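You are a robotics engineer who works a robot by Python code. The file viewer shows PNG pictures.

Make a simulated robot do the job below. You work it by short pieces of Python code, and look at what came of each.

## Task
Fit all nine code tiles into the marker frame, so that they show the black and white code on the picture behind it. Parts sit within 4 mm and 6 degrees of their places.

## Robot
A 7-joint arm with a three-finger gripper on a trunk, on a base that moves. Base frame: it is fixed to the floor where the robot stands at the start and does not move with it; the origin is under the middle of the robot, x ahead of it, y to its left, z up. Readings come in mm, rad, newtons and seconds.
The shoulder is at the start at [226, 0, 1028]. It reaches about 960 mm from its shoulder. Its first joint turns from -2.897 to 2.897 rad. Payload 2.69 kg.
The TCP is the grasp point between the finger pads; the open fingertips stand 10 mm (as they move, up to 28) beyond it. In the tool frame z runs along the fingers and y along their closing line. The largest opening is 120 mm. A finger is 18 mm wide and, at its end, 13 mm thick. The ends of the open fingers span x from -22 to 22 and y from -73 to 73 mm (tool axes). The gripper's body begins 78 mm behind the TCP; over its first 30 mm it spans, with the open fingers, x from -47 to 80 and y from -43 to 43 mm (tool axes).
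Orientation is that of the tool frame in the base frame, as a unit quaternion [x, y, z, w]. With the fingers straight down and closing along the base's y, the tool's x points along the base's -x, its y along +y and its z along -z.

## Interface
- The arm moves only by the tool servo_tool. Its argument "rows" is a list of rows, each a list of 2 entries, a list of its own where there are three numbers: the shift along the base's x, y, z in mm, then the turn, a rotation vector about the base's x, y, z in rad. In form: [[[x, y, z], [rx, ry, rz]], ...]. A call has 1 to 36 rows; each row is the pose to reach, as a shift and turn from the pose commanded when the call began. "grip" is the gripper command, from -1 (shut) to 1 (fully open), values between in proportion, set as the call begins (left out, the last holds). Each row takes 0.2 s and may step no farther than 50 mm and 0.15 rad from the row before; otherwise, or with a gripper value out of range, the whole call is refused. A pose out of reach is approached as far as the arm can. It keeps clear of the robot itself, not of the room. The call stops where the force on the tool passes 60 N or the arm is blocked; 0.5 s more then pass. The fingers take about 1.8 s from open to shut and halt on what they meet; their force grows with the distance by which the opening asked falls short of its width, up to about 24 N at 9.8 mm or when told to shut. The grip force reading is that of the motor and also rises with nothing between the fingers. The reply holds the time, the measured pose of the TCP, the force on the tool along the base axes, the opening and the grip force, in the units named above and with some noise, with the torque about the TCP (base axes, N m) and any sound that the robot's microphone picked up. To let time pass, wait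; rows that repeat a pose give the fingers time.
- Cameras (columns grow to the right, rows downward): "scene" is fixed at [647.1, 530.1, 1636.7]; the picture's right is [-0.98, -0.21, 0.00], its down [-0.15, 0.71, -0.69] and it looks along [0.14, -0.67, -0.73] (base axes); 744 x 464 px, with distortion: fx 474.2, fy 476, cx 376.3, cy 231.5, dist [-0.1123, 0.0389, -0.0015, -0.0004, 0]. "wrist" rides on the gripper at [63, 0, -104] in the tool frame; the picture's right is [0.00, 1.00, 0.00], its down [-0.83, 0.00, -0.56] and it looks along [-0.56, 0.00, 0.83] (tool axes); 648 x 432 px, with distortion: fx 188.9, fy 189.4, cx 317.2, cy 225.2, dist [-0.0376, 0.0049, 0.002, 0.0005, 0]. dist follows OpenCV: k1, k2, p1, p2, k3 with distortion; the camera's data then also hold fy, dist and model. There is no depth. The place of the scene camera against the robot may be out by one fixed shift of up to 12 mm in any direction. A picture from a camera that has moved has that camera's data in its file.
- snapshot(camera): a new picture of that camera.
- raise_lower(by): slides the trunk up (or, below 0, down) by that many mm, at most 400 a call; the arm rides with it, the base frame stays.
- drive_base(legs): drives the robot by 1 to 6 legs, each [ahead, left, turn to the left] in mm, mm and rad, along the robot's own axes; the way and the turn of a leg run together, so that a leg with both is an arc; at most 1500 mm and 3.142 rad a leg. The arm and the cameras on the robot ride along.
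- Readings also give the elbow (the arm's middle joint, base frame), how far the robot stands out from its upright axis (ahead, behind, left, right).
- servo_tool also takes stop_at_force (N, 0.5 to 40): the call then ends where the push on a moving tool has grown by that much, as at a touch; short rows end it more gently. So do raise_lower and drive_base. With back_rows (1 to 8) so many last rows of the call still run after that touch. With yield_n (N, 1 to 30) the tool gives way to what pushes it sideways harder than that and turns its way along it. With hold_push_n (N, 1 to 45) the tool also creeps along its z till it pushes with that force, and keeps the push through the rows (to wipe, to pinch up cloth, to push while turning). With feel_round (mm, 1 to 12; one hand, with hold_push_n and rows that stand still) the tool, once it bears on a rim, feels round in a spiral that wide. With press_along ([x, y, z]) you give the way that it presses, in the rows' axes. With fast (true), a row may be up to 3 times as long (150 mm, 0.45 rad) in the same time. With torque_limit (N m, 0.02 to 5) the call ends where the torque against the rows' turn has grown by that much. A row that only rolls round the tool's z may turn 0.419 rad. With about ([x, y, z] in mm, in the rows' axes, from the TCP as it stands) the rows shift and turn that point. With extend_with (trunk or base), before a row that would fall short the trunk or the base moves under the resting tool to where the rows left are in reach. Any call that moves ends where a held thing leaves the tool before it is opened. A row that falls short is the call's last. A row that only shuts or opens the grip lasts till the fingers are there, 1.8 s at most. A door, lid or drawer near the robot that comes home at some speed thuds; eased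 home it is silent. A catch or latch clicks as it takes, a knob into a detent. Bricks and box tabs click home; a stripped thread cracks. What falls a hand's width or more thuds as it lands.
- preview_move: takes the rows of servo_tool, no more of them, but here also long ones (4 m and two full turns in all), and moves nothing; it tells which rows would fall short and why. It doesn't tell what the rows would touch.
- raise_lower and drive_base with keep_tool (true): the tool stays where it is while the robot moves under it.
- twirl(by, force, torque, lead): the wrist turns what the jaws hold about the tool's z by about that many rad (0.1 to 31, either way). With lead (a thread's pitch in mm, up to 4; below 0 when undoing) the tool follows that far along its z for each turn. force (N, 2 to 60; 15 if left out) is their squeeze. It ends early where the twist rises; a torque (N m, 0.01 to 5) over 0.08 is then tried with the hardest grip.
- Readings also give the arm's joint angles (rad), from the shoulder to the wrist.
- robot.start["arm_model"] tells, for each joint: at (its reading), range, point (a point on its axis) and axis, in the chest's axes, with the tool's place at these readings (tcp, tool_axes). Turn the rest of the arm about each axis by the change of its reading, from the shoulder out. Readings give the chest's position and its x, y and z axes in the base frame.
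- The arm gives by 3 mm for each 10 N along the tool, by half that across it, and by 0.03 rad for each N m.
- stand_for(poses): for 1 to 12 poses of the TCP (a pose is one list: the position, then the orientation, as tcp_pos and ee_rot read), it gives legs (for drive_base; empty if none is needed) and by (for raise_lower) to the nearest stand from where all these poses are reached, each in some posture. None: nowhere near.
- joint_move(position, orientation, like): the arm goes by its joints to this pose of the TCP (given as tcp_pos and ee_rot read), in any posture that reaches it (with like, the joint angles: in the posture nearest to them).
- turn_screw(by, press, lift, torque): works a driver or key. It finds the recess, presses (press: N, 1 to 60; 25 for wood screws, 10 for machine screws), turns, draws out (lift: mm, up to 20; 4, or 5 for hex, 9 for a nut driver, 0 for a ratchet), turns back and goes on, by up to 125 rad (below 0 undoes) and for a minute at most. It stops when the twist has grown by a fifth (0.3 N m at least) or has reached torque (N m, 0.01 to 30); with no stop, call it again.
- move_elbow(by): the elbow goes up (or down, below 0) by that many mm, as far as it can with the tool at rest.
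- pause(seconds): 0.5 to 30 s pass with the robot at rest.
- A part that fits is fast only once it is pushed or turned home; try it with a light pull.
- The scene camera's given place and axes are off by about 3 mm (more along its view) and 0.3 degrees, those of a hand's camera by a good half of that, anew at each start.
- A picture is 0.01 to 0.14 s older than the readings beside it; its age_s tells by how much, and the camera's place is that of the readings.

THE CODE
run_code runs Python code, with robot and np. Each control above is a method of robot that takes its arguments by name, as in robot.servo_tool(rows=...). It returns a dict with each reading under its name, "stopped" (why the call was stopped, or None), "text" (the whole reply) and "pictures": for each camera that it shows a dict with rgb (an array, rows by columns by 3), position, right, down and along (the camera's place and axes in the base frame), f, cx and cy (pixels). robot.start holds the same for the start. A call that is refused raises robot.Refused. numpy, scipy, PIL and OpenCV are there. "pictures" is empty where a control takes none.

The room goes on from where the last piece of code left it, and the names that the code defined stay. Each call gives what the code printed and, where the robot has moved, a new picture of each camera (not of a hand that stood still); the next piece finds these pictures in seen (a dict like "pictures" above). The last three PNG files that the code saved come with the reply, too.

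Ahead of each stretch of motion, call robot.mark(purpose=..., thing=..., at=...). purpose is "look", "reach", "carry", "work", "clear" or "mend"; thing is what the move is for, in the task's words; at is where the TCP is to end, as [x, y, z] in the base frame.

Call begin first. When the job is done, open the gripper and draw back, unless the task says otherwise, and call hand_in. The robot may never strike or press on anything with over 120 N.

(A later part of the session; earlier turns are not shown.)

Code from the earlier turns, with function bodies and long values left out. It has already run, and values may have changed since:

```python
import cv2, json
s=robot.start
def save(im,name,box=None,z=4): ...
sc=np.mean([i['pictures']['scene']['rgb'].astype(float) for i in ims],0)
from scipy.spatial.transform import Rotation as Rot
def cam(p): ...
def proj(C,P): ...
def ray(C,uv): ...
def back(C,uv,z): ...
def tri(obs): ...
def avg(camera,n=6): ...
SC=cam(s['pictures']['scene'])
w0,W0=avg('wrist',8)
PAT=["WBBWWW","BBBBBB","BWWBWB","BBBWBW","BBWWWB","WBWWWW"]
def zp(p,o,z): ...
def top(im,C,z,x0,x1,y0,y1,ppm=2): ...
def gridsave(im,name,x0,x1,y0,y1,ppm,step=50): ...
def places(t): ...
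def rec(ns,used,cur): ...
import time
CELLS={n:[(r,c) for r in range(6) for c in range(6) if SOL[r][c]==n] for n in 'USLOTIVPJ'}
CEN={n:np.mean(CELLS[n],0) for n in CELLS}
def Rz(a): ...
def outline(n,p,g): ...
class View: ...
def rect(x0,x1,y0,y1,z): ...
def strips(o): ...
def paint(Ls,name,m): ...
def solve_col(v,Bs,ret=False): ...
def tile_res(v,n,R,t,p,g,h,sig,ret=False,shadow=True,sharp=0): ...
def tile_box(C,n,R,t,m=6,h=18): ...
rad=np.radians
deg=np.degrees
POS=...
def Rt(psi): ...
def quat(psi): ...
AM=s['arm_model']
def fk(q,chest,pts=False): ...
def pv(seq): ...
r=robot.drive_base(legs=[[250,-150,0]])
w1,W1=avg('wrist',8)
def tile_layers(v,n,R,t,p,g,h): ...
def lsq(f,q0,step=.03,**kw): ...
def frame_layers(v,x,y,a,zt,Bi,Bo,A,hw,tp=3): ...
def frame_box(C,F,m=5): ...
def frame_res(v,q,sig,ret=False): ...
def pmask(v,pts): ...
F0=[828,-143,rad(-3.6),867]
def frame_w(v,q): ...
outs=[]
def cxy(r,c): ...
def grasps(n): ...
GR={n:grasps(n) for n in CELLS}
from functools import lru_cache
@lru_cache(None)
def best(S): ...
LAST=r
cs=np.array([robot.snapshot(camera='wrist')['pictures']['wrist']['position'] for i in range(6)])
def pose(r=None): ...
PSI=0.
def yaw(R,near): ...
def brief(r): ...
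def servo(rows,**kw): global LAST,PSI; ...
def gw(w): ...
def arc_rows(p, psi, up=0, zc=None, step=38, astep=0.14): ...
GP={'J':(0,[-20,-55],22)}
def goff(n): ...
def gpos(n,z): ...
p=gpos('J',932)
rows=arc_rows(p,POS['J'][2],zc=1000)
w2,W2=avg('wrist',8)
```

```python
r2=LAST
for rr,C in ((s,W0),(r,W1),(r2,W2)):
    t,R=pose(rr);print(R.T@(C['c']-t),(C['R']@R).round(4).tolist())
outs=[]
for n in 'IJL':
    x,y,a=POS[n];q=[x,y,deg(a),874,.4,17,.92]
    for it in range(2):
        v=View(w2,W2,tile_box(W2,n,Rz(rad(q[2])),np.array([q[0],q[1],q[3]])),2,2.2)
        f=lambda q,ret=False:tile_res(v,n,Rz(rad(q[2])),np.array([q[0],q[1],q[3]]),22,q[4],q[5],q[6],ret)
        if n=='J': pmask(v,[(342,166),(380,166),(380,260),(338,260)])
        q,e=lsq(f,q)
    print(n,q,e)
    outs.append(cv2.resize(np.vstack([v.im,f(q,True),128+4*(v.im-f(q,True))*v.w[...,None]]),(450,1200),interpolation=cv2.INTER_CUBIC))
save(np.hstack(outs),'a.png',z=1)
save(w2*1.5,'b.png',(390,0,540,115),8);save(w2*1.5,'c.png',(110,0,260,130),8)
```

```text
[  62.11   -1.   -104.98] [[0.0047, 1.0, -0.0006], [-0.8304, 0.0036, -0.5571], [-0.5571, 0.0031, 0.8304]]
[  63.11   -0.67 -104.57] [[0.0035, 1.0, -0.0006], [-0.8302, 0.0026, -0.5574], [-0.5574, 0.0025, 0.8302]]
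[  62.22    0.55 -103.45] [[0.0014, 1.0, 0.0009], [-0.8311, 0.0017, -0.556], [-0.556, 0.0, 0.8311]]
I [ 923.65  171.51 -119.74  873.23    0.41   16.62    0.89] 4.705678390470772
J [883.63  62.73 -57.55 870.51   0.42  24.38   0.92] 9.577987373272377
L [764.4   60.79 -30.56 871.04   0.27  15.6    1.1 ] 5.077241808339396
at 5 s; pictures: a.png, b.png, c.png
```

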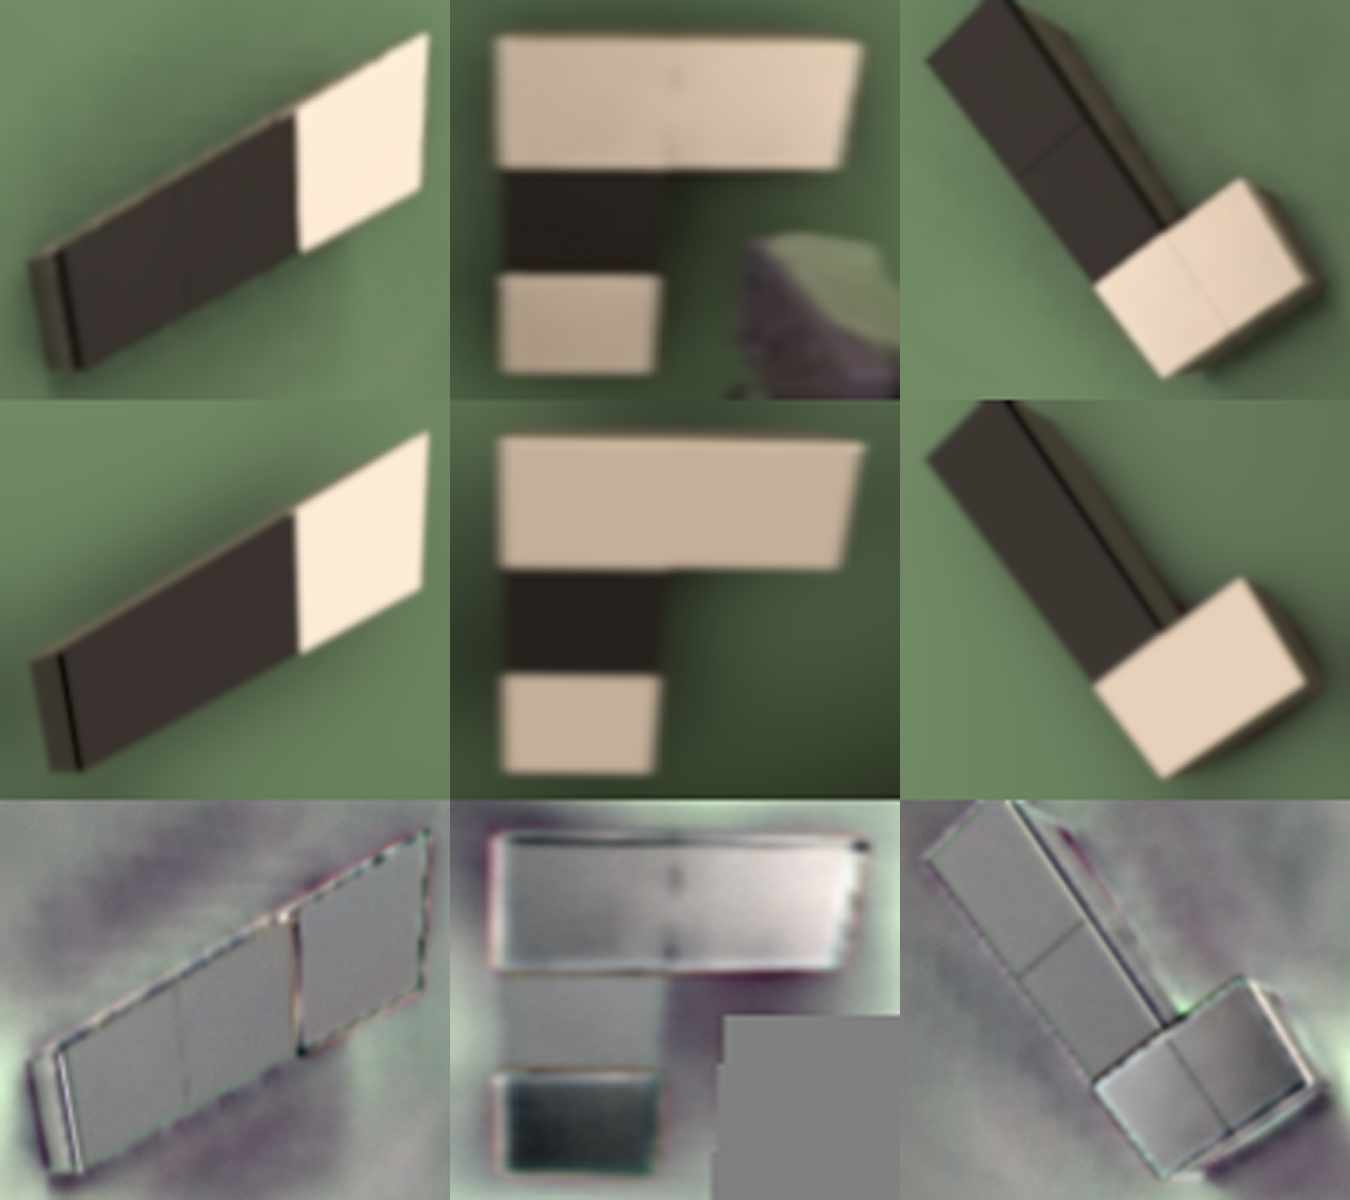

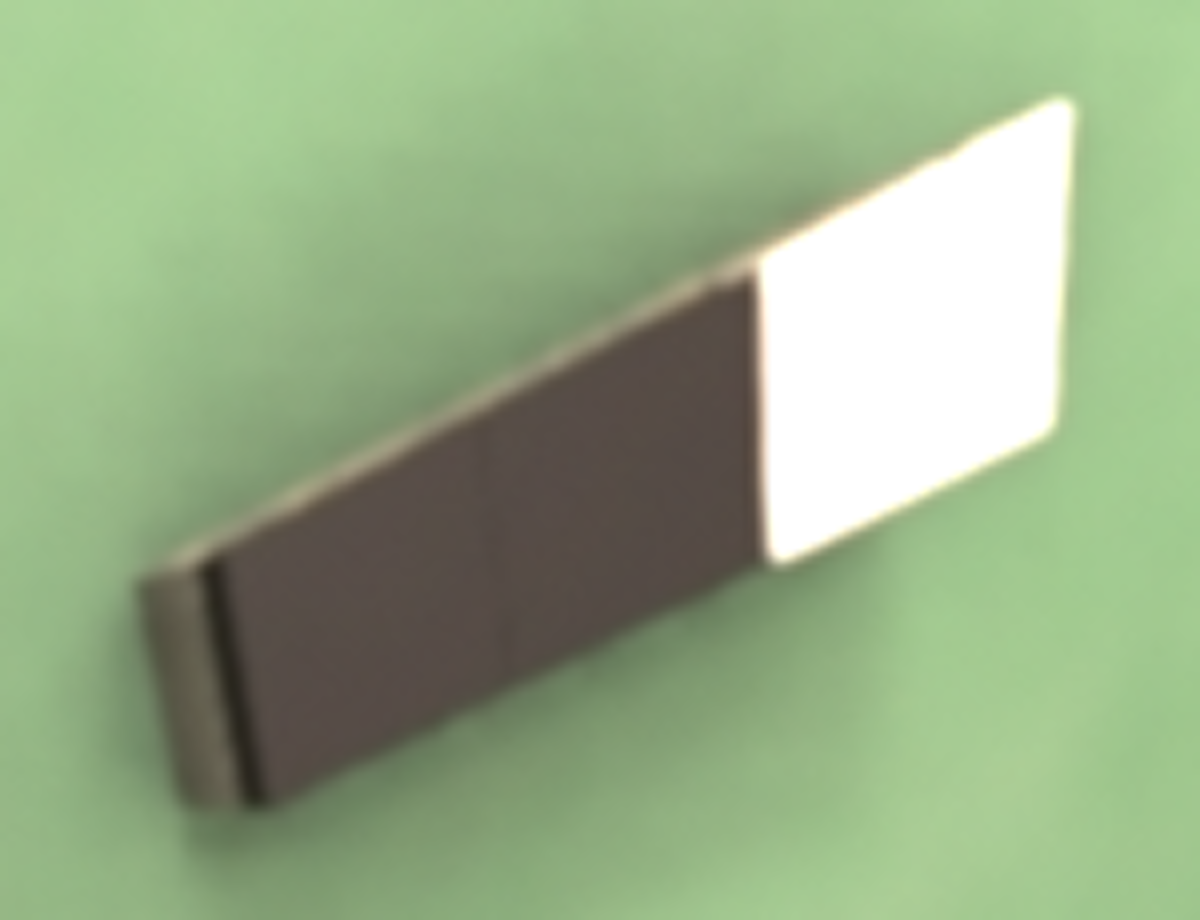

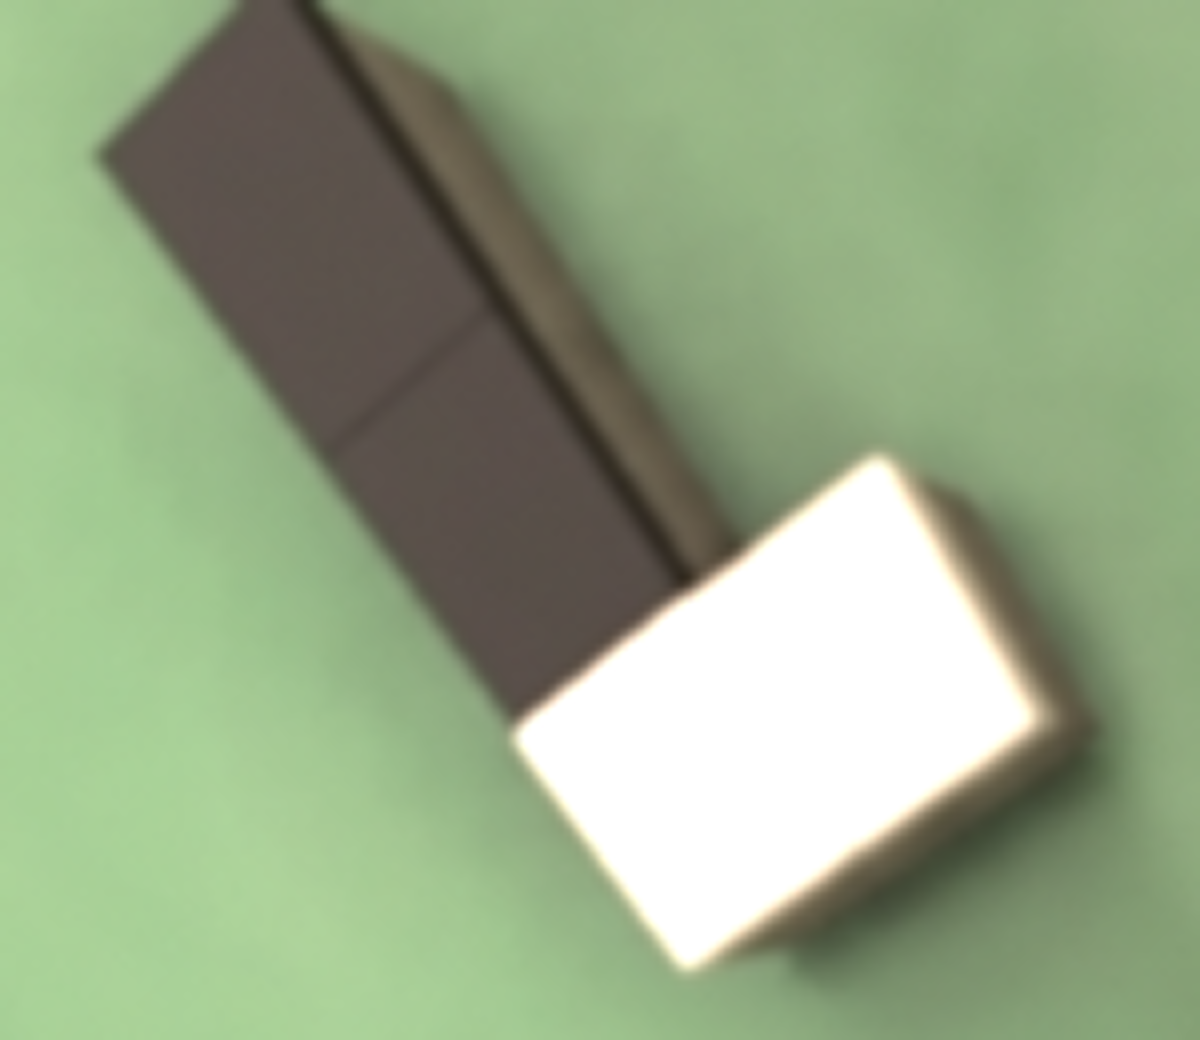

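```python
MR=W0['R']@np.array(AM['tool_axes']).T; U_,_,V_=np.linalg.svd(MR);MR=U_@V_
MC=np.array([62.6,-.4,-104.3])
CT=dict(W0,R=MR,c=MC)
def onx(uv,x):
    d=ray(CT,uv)[0];return CT['c']+d*(x-CT['c'][0])/d[0]
for nm,a,b,xs in [('k1',(148.9,250.4),(252.6,226.6),(9,10,11,12)),('k2',(498.3,228.3),(386,202.6),(22,23,24,25)),
   ('t1',zp((661,437),(60,90),4),zp((502,342),(190,120),5),(8,9)),('t1b',zp((687,528),(60,90),4),zp((513,445),(190,120),5),(-8,-9)),('t2',zp((1426,369),(60,90),4),zp((779,260),(190,120),5),(21,22)),('t2b',zp((1357,590),(60,90),4),zp((755,515),(190,120),5),(-21,-22))]:
    for x in xs: print(nm,onx(a,x),onx(b,x))
save(w2*1.6,'a.png',(255,160,395,275),10)
save(np.hstack([w0[170:300,125:245],w0[170:300,390:530]])*1.8,'b.png',z=6)
```

```text
k1 [  9.   -73.33 -43.93] [  9.   -32.82 -25.49]
k1 [ 10.   -71.97 -45.06] [ 10.   -32.21 -26.96]
k1 [ 11.   -70.61 -46.18] [ 11.   -31.61 -28.43]
k1 [ 12.   -69.25 -47.31] [ 12.  -31.  -29.9]
k2 [ 22.    71.11 -45.  ] [ 22.    32.61 -23.93]
k2 [ 23.    69.35 -46.46] [ 23.    31.8  -25.91]
k2 [ 24.    67.59 -47.92] [ 24.    30.98 -27.89]
k2 [ 25.    65.83 -49.39] [ 25.    30.17 -29.87]
t1 [  8.   -61.33   8.54] [  8.   -20.17  26.74]
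t1 [  9.   -60.21   6.47] [  9.   -19.81  24.34]
t1b [ -8.   -59.76   5.59] [ -8.   -19.36  24.39]
t1b [ -9.   -60.6    7.15] [ -9.   -19.63  26.21]
t2 [21.   61.16  6.72] [21.   19.49 25.11]
t2 [22.   59.68  4.05] [22.   19.01 22.  ]
t2b [-21.    60.1    5.59] [-21.    19.14  24.79]
t2b [-22.    60.82   6.9 ] [-22.    19.37  26.34]
at 5 s; pictures: a.png, b.png
```

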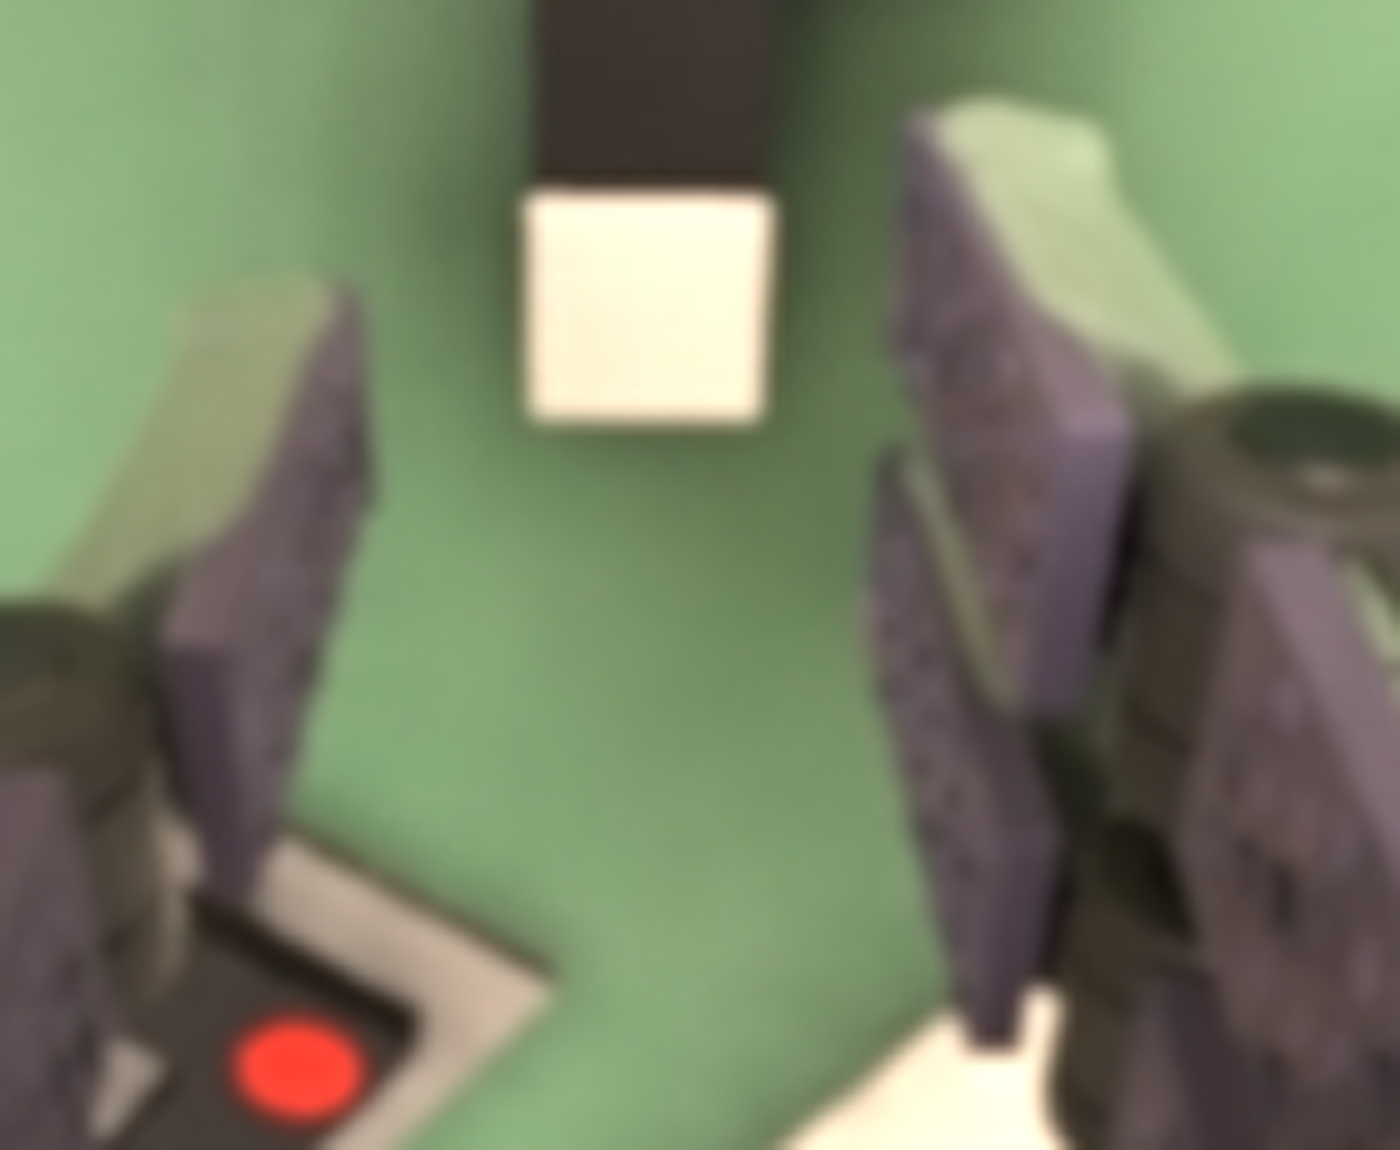

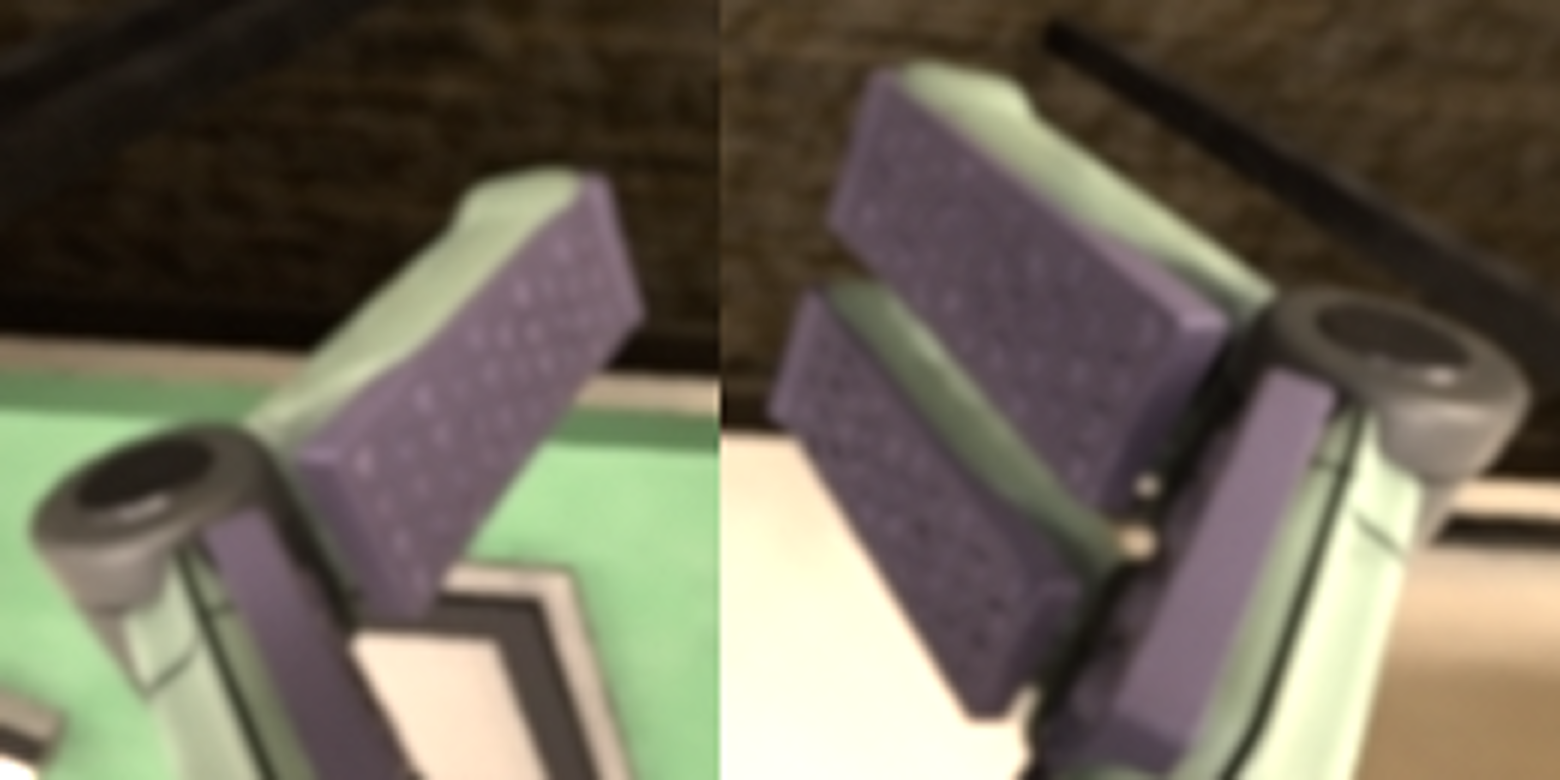

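```python
PAR=dict(p=22.,g=.4,h=16.5,Bi=66.6,Bo=88.,A=100.,hw=9.,tp=3.,lay=2.5,dr=7.3)
class V2(View):
    def __init__(s,im,C,box,ss=3,sig=.92):
        View.__init__(s,im,C,box,ss,2.2);s.sig=sig;s.yl=((s.im/255)**2.2).astype(np.float32)
        s.ww=(1/np.maximum(s.im.mean(2)/255,.2)**1.2*255/2.2).astype(np.float32)
    def pl(s,P):
        P=np.asarray(P);uv=(proj(s.C,np.r_[P,(P+np.roll(P,1,0))/2])-s.box[:2]+.5)*s.ss
        a=np.maximum(np.floor(uv.min(0)-5),0).astype(int);b=np.maximum(np.ceil(uv.max(0)+5),0).astype(int)
        sl=np.s_[a[1]:b[1],a[0]:b[0]];X,Y=s.X[sl],s.Y[sl]
        q=s.pt(P)
        if np.sum(q[:,0]*np.roll(q[:,1],-1)-q[:,1]*np.roll(q[:,0],-1))<0:q=q[::-1]
        hs=[]
        for i in range(len(q)):
            a=q[i];e=q[(i+1)%len(q)]-a;e=e/(np.hypot(*e)+1e-9)
            hs.append(np.clip(float(e[0])*Y-float(e[1])*X+float(.5+e[1]*a[0]-e[0]*a[1]),0,1))
        return sl,(np.clip(hs[0]+hs[2]-1,0,1)*np.clip(hs[1]+hs[3]-1,0,1) if len(q)==4 else np.min(hs,0))
def tR(q): return Rot.from_rotvec(rad([q[4],q[5],0])).as_matrix()@Rz(rad(q[2])) if len(q)>4 else Rz(rad(q[2]))
def faces(c,tiles,F,P):
    # tiles: name -> [x,y,deg,ztop(,tiltx,tilty)]; F: [x,y,deg,ztop]
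    p,g,h=P['p'],P['g'],P['h'];out=[]
    def side(R,t,a,b,z0,z1,k,inward=False):
        e=np.array(b)-a;nn=np.array([e[1],-e[0],0])*(-1 if inward else 1);nn/=np.linalg.norm(nn)
        Q=np.array([[*a,z0],[*b,z0],[*b,z1],[*a,z1]])@R.T+t
        if (R@nn)@(c-Q[0])>0: out.append((t[2]+z0-1.0-1e-4*np.linalg.norm(Q.mean(0)-c),k if k[-1] in 'wb' else k+'%d%d'%(round(nn[0]),round(nn[1])),Q))
    for n,q in tiles.items():
        R=tR(q);t=np.array([q[0],q[1],q[3]]);cs=CELLS[n]
        for r,cc in cs:
            x,y=(CEN[n]-[r,cc])*p;nb=[(r+1,cc),(r-1,cc),(r,cc+1),(r,cc-1)];e=[0 if k in cs else -g for k in nb]
            Q=rect(x-p/2-e[0],x+p/2+e[1],y-p/2-e[2],y+p/2+e[3],0);out.append((t[2],n+PAT[r][cc],Q@R.T+t))
            for i,j in enumerate([2,1,3,0]):
                if nb[j] not in cs:
                    a,b=Q[i,:2],Q[(i+1)%4,:2];zz=[-P['lay'],-h]
                    if F is not None and -h+.3<F[3]-t[2]<-P['lay']-.3: zz.insert(1,F[3]-t[2])
                    side(R,t,a,b,0,-P['lay'],n+PAT[r][cc].lower())
                    for z0,z1 in zip(zz[:-1],zz[1:]): side(R,t,a,b,z0,z1,n+'s')
    if F is not None:
        R=tR(F);t=np.array([F[0],F[1],F[3]]);Bi,Bo,A,hw=P['Bi'],P['Bo'],P['A'],P['hw'];an=np.arange(16)*np.pi/8;m=P.get('dm',77.)
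        out.append((t[2]+.3,'Fdot',np.c_[m+P['dr']*np.cos(an),m+P['dr']*np.sin(an),0*an+.3]@R.T+t))
        for Q in (rect(Bi,Bo,-Bo,Bo,0),rect(-Bo,-Bi,-Bo,Bo,0),rect(-Bi,Bi,Bi,Bo,0),rect(-Bi,Bi,-Bo,-Bi,0)): out.append((t[2],'Ftop',Q@R.T+t))
        for b,z0,z1,k,iw in ((Bi,0,-hw,'Fb',1),(Bo,0,-hw,'Fb',0),(A,-hw,-hw-P['tp'],'Fw',0)):
            o=rect(-b,b,-b,b,0)[:,:2]
            for i in range(4): side(R,t,o[i],o[(i+1)%4],z0,z1,k,iw)
        out.append((t[2]-hw,'Ffloor',rect(-A,A,-A,A,-hw)@R.T+t))
    return sorted(out,key=lambda f:-f[0])
def render(v,tiles,F,P):
    rem=np.ones(v.X.shape,np.float32);Ls={}
    for _,k,Q in faces(v.C['c'],tiles,F,P):
        sl,m=v.pl(Q)
        if m.size==0: continue
        m=np.minimum(m,rem[sl]);rem[sl]-=m
        if k not in Ls: Ls[k]=np.zeros_like(rem)
        Ls[k][sl]+=m
    Ls['bg']=rem
    return {k:cv2.GaussianBlur(cv2.resize(cv2.blur(m,(v.ss,v.ss)),v.im.shape[1::-1],interpolation=cv2.INTER_AREA),(9,9),np.sqrt(max(v.sig**2-.074,.01))) for k,m in Ls.items()}
def prior(k,Wc):
    f={'W':1,'B':.03,'w':.35,'b':.012,'s':.1}
    return Wc*({'Ftop':.03,'Fb':.012,'Fw':.08,'Ffloor':.35,'Fdot':.2,'bg':.2}.get(k) or f[k[1]])
def colours(v,D,sm=4.):
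    ks=list(D);A=np.stack([D[k].ravel() for k in ks],1).astype(float);w=(v.w*v.ww).ravel()[:,None];y=v.yl.reshape(-1,3)
    Wc=np.percentile(y,99,0) if y.max()>.35 else np.array([.65,.52,.42])
    c0=np.array([prior(k,Wc) for k in ks]);lam=np.diag((12/(c0.mean(1)+.01))**2);Aw=A*w
    co=np.linalg.solve(Aw.T@Aw+lam,Aw.T@(y*w)+lam@c0).clip(.001,2);col={}
    for k,c in zip(ks,co): col[k]=np.broadcast_to(c.astype(np.float32),v.yl.shape)
    for it in range(2):
        e=v.yl-sum(D[k][...,None]*col[k] for k in ks)
        for k in ks:
            m=(D[k]**(40 if k[1]!='s' else 8)*v.w).astype(np.float32)
            if m.sum()<6: continue
            sg=sm*(2.5 if it==0 else .6)
            col[k]=col[k]+cv2.GaussianBlur(e*m[...,None],(0,0),sg)/(cv2.GaussianBlur(m,(0,0),sg)[...,None]+.01)
    return col
def resid(v,D,col,img=False):
    m=sum(D[k][...,None]*col.get(k,np.float32(.05)) for k in D)
    if img: return np.maximum(m,1e-4)**(1/2.2)*255
    e=(m-v.yl)*(v.w*v.ww)[...,None];return (e@np.float32([[.3,.35],[.5,-.35],[.2,0]]))[v.sel].ravel()
def fit(build,q0,its=8,step=.1,pri=None,tol=.02):
    # build(q) -> list of (view,camera,tiles,F,P)
    q=np.array(q0,float);q0=q.copy()
    def rn(q):
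        out=[]
        for v,C,tl,F,P in build(q): v.C=C;v.sig=P.get('sig',v.sig);out.append((v,render(v,tl,F,P)))
        return out
    for it in range(its):
        R_=rn(q);cols=[colours(v,D) for v,D in R_]
        for v,D in R_: v.sel=(np.max(list(D.values()),0)<.97)&(v.w>0)
        f=lambda R_:np.concatenate([resid(v,D,c) for (v,D),c in zip(R_,cols)]).astype(float)
        e=f(R_);J=np.array([(f(rn(q+step*d))-e)/step for d in np.eye(len(q))]).T
        sg=max(np.median(abs(e[::2]))*4,3);w=1/(1+(e/sg)**2);H=(J.T*w)@J;gq=(J.T*w)@e
        s2=np.sum(w*e*e)/w.sum()*12
        L=np.diag(s2/np.array(pri if pri is not None else np.full(len(q),10.))**2)
        d=-np.linalg.solve(H+L,gq+L@(q-q0));q+=d
        if abs(d).max()<tol: break
    fit.H=H/s2;fit.last=[(v,resid(v,D,c,True)) for (v,D),c in zip(R_,cols)]
    return q,np.sqrt(np.diag(np.linalg.inv(H+L))*s2),round(float(np.sqrt(np.mean(e[::2]**2))),2),it
def showfit(name='a.png',i=0):
    v,m=fit.last[i];im=np.hstack([v.im,m,128+4*(v.im-m)*v.w[...,None]]);save(im,name,z=min(1560/im.shape[1],900/im.shape[0]))
def finger_mask(w,grow=2):
    m=np.ones((432,648),np.uint8);y=w/2;zt=28-54*(1-np.cos(np.arcsin((y-19.2)/54)))
    for sg,xh in((-1,9),(1,22)):
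        hull=[[(x,sg*yy,z) for x in(-xh,xh) for yy in(y-.3,y+14) for z in(zt,zt-48)],
          [(x,sg*yy,z) for x in(-xh-2,xh+2) for yy,z in((y+2,zt-44),(y+24,zt-44),(y+2,zt-62),(y+24,zt-62),(20,-78),(46,-78))]]
        for P in hull: cv2.fillConvexPoly(m,cv2.convexHull(np.round(proj(CT,np.array(P))).astype(np.int32)),0)
    m[322:]=0
    return cv2.erode(m,np.ones((2*grow+1,2*grow+1),np.uint8))
def mkview(im,C,w,tiles,F=None,m=8):
    bs=[tile_box(C,n,tR(q),np.array([q[0],q[1],q[3]]),m) for n,q in tiles.items()]
    if F is not None: bs.append(frame_box(C,[F[0],F[1],rad(F[2]),F[3]],m))
    bs=np.array(bs);v=V2(im,C,(*bs[:,:2].min(0),bs[:,2].max(),min(bs[:,3].max(),324)));x0,y0,x1,y1=v.box
    v.w=finger_mask(w)[y0:y1,x0:x1].astype(float);return v
t0=time.time()
for n in 'IJL':
    x,y,a=POS[n];q=[x+2,y,deg(a),872];v=mkview(w2,W2,38.4,{n:q})
    print(n,*fit(lambda q:[(v,W2,{n:q[:4]},None,dict(PAR,g=q[4],h=q[5],lay=q[6],sig=q[7]))],q+[.4,16.5,2.5,.92],12,pri=[9,9,9,9,1,2,1,.3]),time.time()-t0)
    if n=='J': showfit('a.png')
F=[833,-145,-4,867];v=mkview(w2,W2,38.4,{},F)
print(*fit(lambda q:[(v,W2,{},q[:4],dict(PAR,Bi=q[4],A=q[5],hw=q[6]))],F+[66.6,100,9],12),time.time()-t0);showfit('b.png')
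```

```text
I [ 924.49  172.35 -119.62  871.69    0.38   20.87    5.04    0.9 ] [0.07 0.08 0.03 0.14 0.01 0.18 0.12 0.01] 3.95 10 0.5579648017883301
J [883.48  62.65 -57.42 870.37   0.27   8.96   0.24   0.85] [0.02 0.02 0.03 0.11 0.02 0.37 0.45 0.01] 4.15 11 0.8558306694030762
L [764.39  60.74 -30.26 871.25   0.41  23.7    5.78   0.91] [0.04 0.02 0.02 0.07 0.01 0.12 0.08 0.01] 3.74 11 1.8532161712646484
[ 832.54 -146.33   -4.13  865.11   66.53  100.43    9.52] [0.03 0.06 0.02 0.04 0.04 0.04 0.05] 4.54 4 2.438805103302002
at 5 s; pictures: a.png, b.png
```

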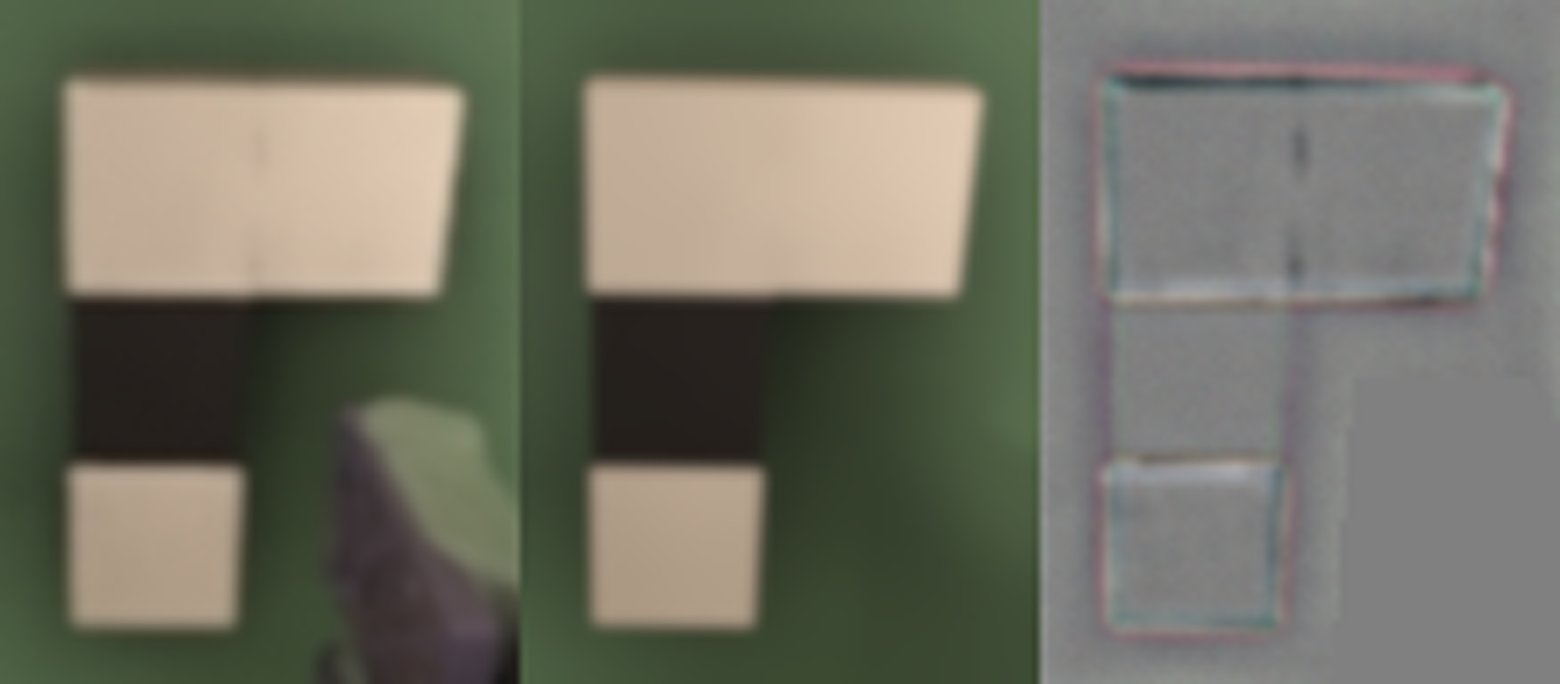

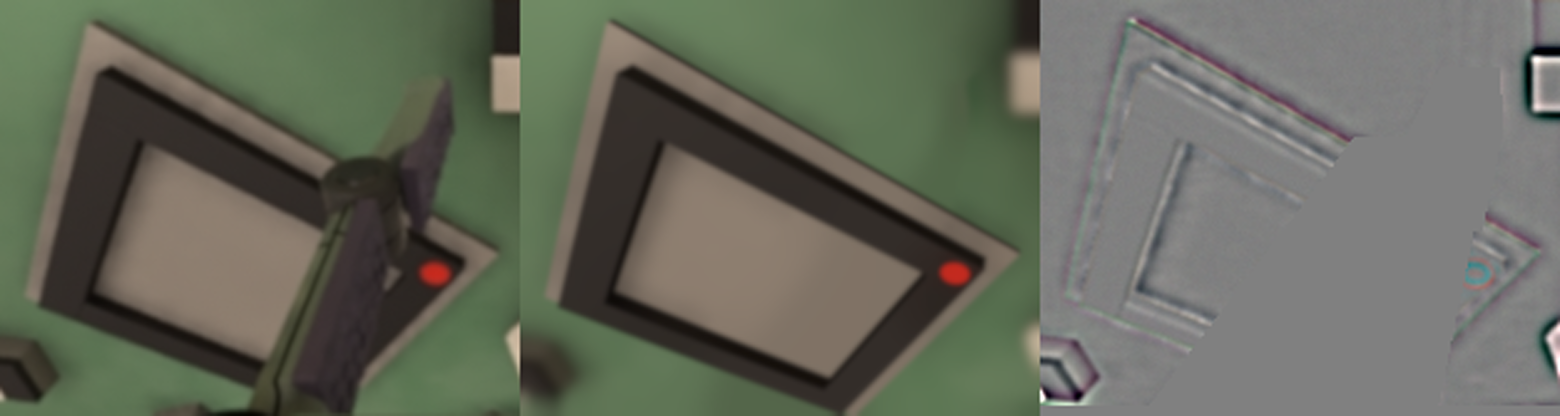

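```python
LUM=np.float32([.299,.587,.114])
def resid(v,D,col,img=False):
    if img: return np.maximum(sum(D[k][...,None]*col.get(k,np.float32(.05)) for k in D),1e-4)**(1/2.2)*255
    if '_s' not in col: col['_s']={k:c[v.sel] for k,c in col.items()}
    m=sum(D[k][v.sel][:,None]*col['_s'].get(k,np.float32(.05)) for k in D)
    return (np.maximum(m,1e-4)**(1/2.2)*255-v.im[v.sel])@LUM
def corr(C,e):  # e: shift (tool axes, mm), turn (0.1 deg units, camera axes)
    Rt_=C['R'].T@MR
    return dict(C,c=C['c']+Rt_@e[:3],R=Rot.from_rotvec(rad(np.array(e[3:6])*.1)).as_matrix()@C['R'])
def toolof(C):
    R=C['R'].T@MR;return C['c']-R@MC,R
PAR.update(h=18,lay=4)
ns='IJLOP';items=[]
for im,C,w,vis in((w0,W0,120,'IJLOP'),(w1,W1,120,'IJLOPF'),(w2,W2,38.4,'IJLF')):
    for n in vis:
        items.append((n,C,mkview(im,C,w,{},[832,-146,-4,865]) if n=='F' else mkview(im,C,w,{n:[POS[n][0],POS[n][1],deg(POS[n][2]),872]})))
def bld(q):
    P=dict(PAR,g=q[11],h=q[12],lay=q[13],Bi=q[14],hw=q[15],sig=q[16],Bo=q[17],tp=q[9]-q[15]-(q[10]-q[12]));out=[]
    for n,C,v in items:
        i=18+3*ns.find(n)
        out.append((v,corr(C,q[:6]),{} if n=='F' else {n:[*q[i:i+3],q[10]]},q[6:10] if n=='F' else None,P))
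    return out
q0=[0]*6+[832.5,-146,-4,865.3,871.3,.4,18,4,66.6,9,.88,88]+[923.5,172.3,-120,883,62.8,-57.4,764,61,-30.2,719,-320,23.5,847,-339,143.4]
t0=time.time();q,sd,e,it=fit(bld,q0,10,pri=[1.5]*6+[9]*5+[1,.3,1,1,.3,.3,1]+[9]*15);print(q,'\n',sd,e,it,time.time()-t0)
showfit('a.png',13);showfit('b.png',12);showfit('c.png',10)
```

```text
[   0.36   -1.08   -0.06   -0.47   -1.07    1.4   832.27 -146.1    -3.97  865.38  871.35    0.39   21.36    5.44   66.27    9.18    0.93   87.96
  923.37  172.66 -119.4   882.29   62.72  -57.26  763.39   60.36  -30.12  719.12 -321.52   23.14  847.35 -339.67  143.33] 
 [0.07 0.05 1.45 0.08 0.1  0.12 0.05 0.05 0.02 1.45 1.45 0.01 0.09 0.07 0.04 0.06 0.01 0.03 0.08 0.08 0.05 0.05 0.05 0.04 0.05 0.05 0.03 0.09 0.13
 0.23 0.11 0.11 0.14] 4.22 9 15.6581449508667
at 5 s; pictures: a.png, b.png, c.png
```

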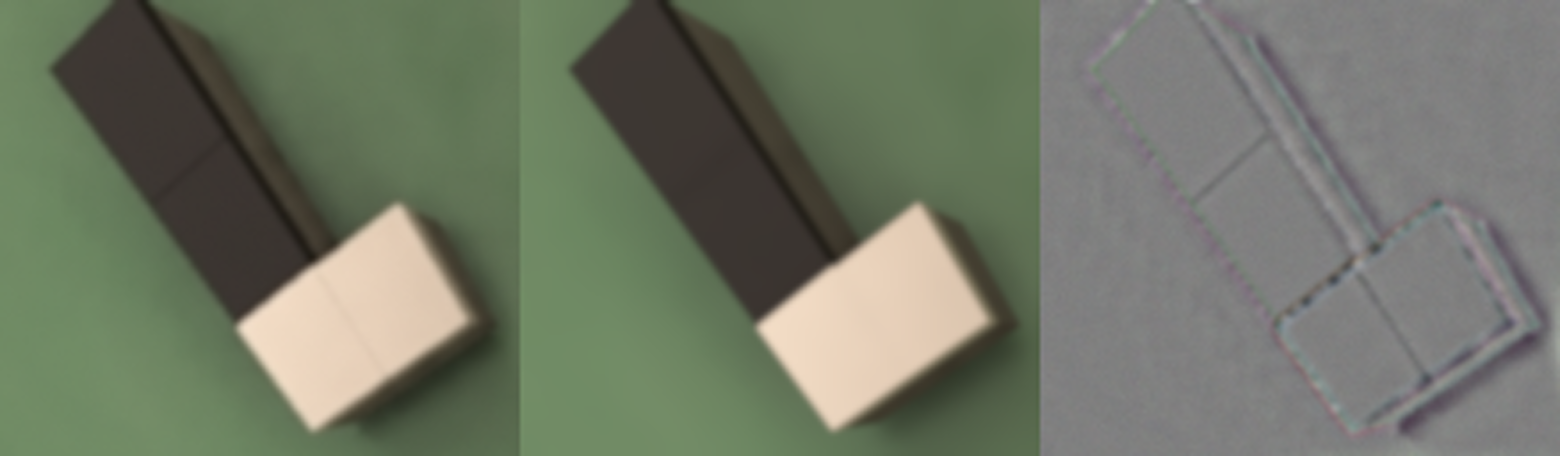

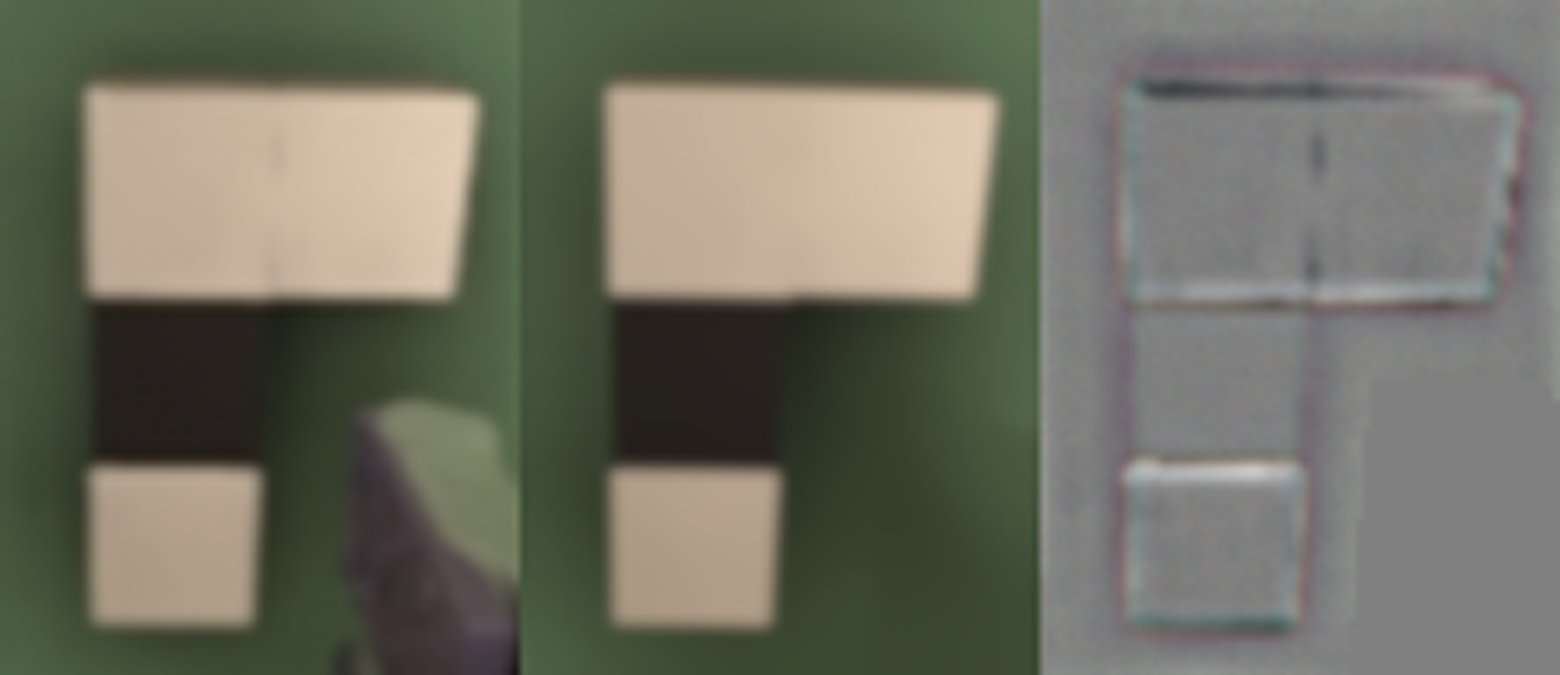

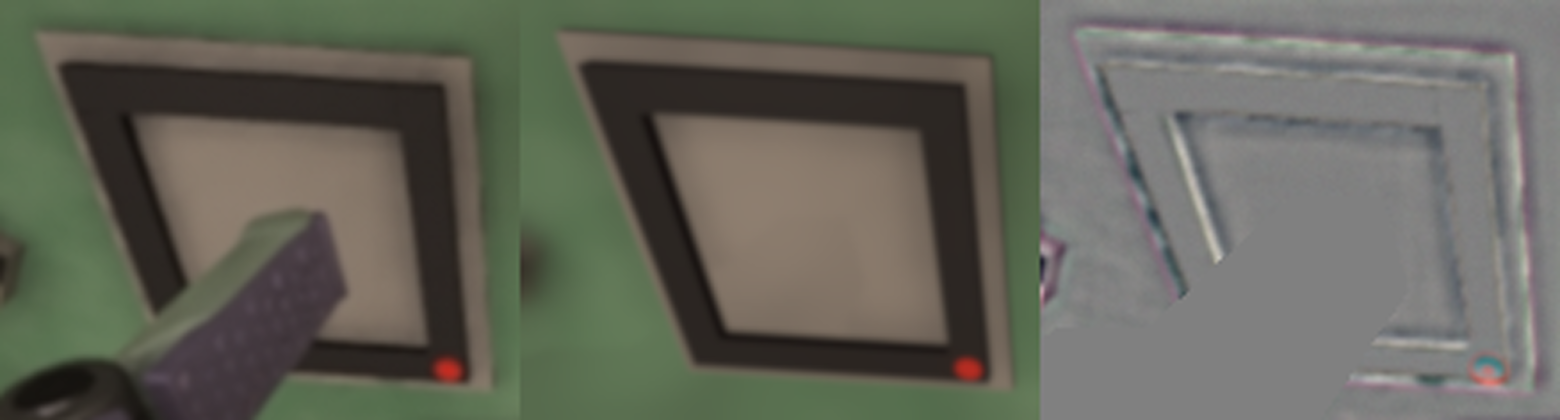

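```python
PAR.update(h=18,lay=3.5,Bi=66.5,sig=.9)
HIST=[(w0,W0,s,'start'),(w1,W1,r,'drive'),(w2,W2,r2,'hoverJ')];IM,CW=w2,W2
def look(tag='',n=5):
    global IM,CW
    IM,CW=avg('wrist',n);HIST.append((IM,CW,{k:v for k,v in LAST.items() if k!='pictures'},tag));t,R=toolof(CW)
    print('tool',t,'yaw',round(deg(yaw(R,PSI)),2),'tilt',deg(R[:2,2]))
def pose(r=None):
    if r is not None: return np.array(r['tcp_pos'],float),Rot.from_quat(r['ee_rot']).as_matrix()
    return toolof(CW)
def line_rows(d,rv,fr,frl=None):
    frl=frl or fr
    return [[[d[0]*b,d[1]*b,d[2]*a],np.array(rv)*b] for a,b in zip(fr,frl)]
def rerr(psi): return Rot.from_matrix(Rt(psi)@pose()[1].T).as_rotvec()
POS['J']=[883.3,62.6,rad(-57.3)]
d=gpos('J',890)-pose()[0];rv=rerr(POS['J'][2]);print(d,deg(rv))
servo(line_rows(d,rv,[.25,.6,.85,1,1],[.5,1,1,1,1]));look('atJ')
q=[883.3,62.6,-57.3,871.3];v=mkview(IM,CW,38.4,{'J':q})
print(*fit(lambda q:[(v,CW,{'J':q},None,PAR)],q));showfit('a.png')
```

```text
[  1.22   1.12 -40.9 ] [ 0.13 -0.21 -0.4 ]
{'t': 6.0, 'tcp_pos': [888.3, 43.3, 890.7], 'ee_rot': [0.479, 0.878, 0.002, 0.003], 'contact_force': [0.7, -0.7, -0.5], 'ft_torque': [-0.02, 0.0, 0.01], 'gripper_width': 38.4, 'grasp_force': 0.1, 'joint angles': [-1.424, 1.724, 1.417, 1.946, -1.768, -1.649, 0.459], 'elbow': [561.0, 202.9, 1088.0], 'stopped': None} ["joints allow a turn about the tool's z of: [2.443, -2.793]"]
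tool [888.73  43.41 890.77] yaw -57.34 tilt [ 0.28 -0.11]
[883.64  62.82 -57.39 871.94] [0.02 0.02 0.04 0.06] 4.81 3
at 6 s; pictures: scene, wrist, a.png
```

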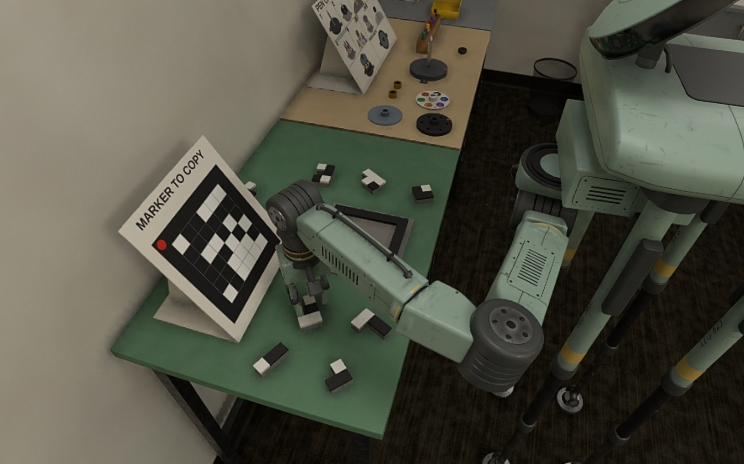

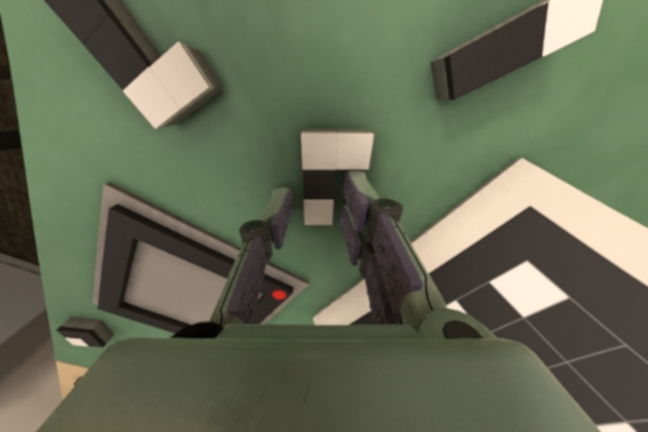

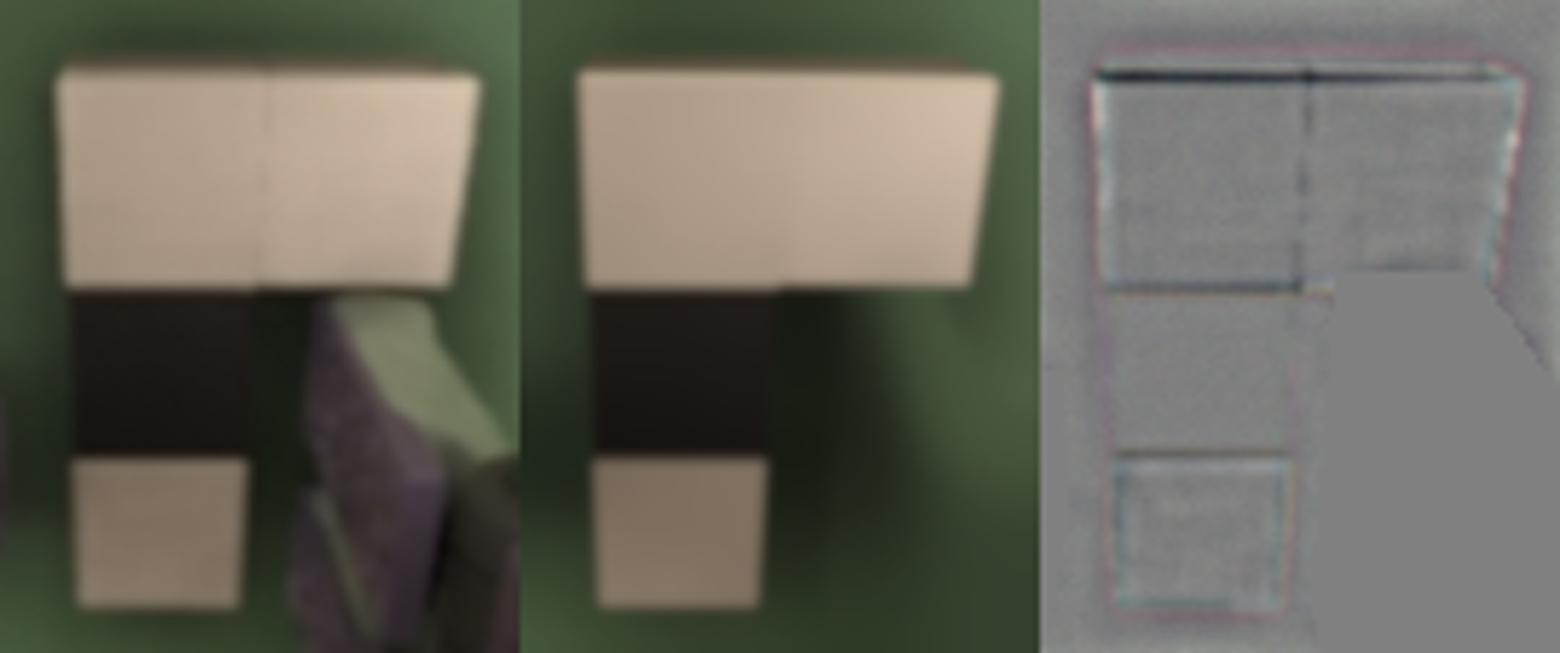

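```python
Z=[[0,0,0],[0,0,0]]
servo([Z],grip=gw(14));look('gripJ')
def intool(n,q,C):
    t,R=toolof(C);return R.T@(np.array([q[0],q[1],q[3]])-t),R.T@tR(q)
def rep(n,q):
    t,R=intool(n,q,CW);print('grasp pt in tool',t+R@goff(n),'rot',deg(Rot.from_matrix(R@Rt(rad(GP[n][0]))).as_rotvec()))
q=[883.6,62.8,-57.3,871.9];v=mkview(IM,CW,LAST['gripper_width'],{'J':q})
o=fit(lambda q:[(v,CW,{'J':q},None,PAR)],q);print(*o);rep('J',o[0]);showfit('a.png')
save(IM*1.5,'b.png',(255,120,395,260),8)
```

```text
{'t': 6.8, 'tcp_pos': [888.4, 43.3, 890.6], 'ee_rot': [0.479, 0.878, 0.002, 0.003], 'contact_force': [0.2, -0.7, -0.9], 'ft_torque': [0.03, -0.03, -0.04], 'gripper_width': 21.4, 'grasp_force': 16.2, 'joint angles': [-1.424, 1.724, 1.417, 1.946, -1.768, -1.651, 0.459], 'elbow': [561.0, 202.9, 1088.0], 'stopped': None} ['mean force: [-0.02, -0.01, -0.36]', "joints allow a turn about the tool's z of: [2.443, -2.793]"]
tool [888.86  43.43 890.67] yaw -57.34 tilt [ 0.3 -0.1]
[882.94  62.39 -57.28 871.67] [0.05 0.03 0.09 0.13] 7.46 7
grasp pt in tool [ 0.74 -0.3  19.  ] rot [ 0.19  0.25 -0.05]
at 7 s; pictures: scene, wrist, a.png, b.png
```

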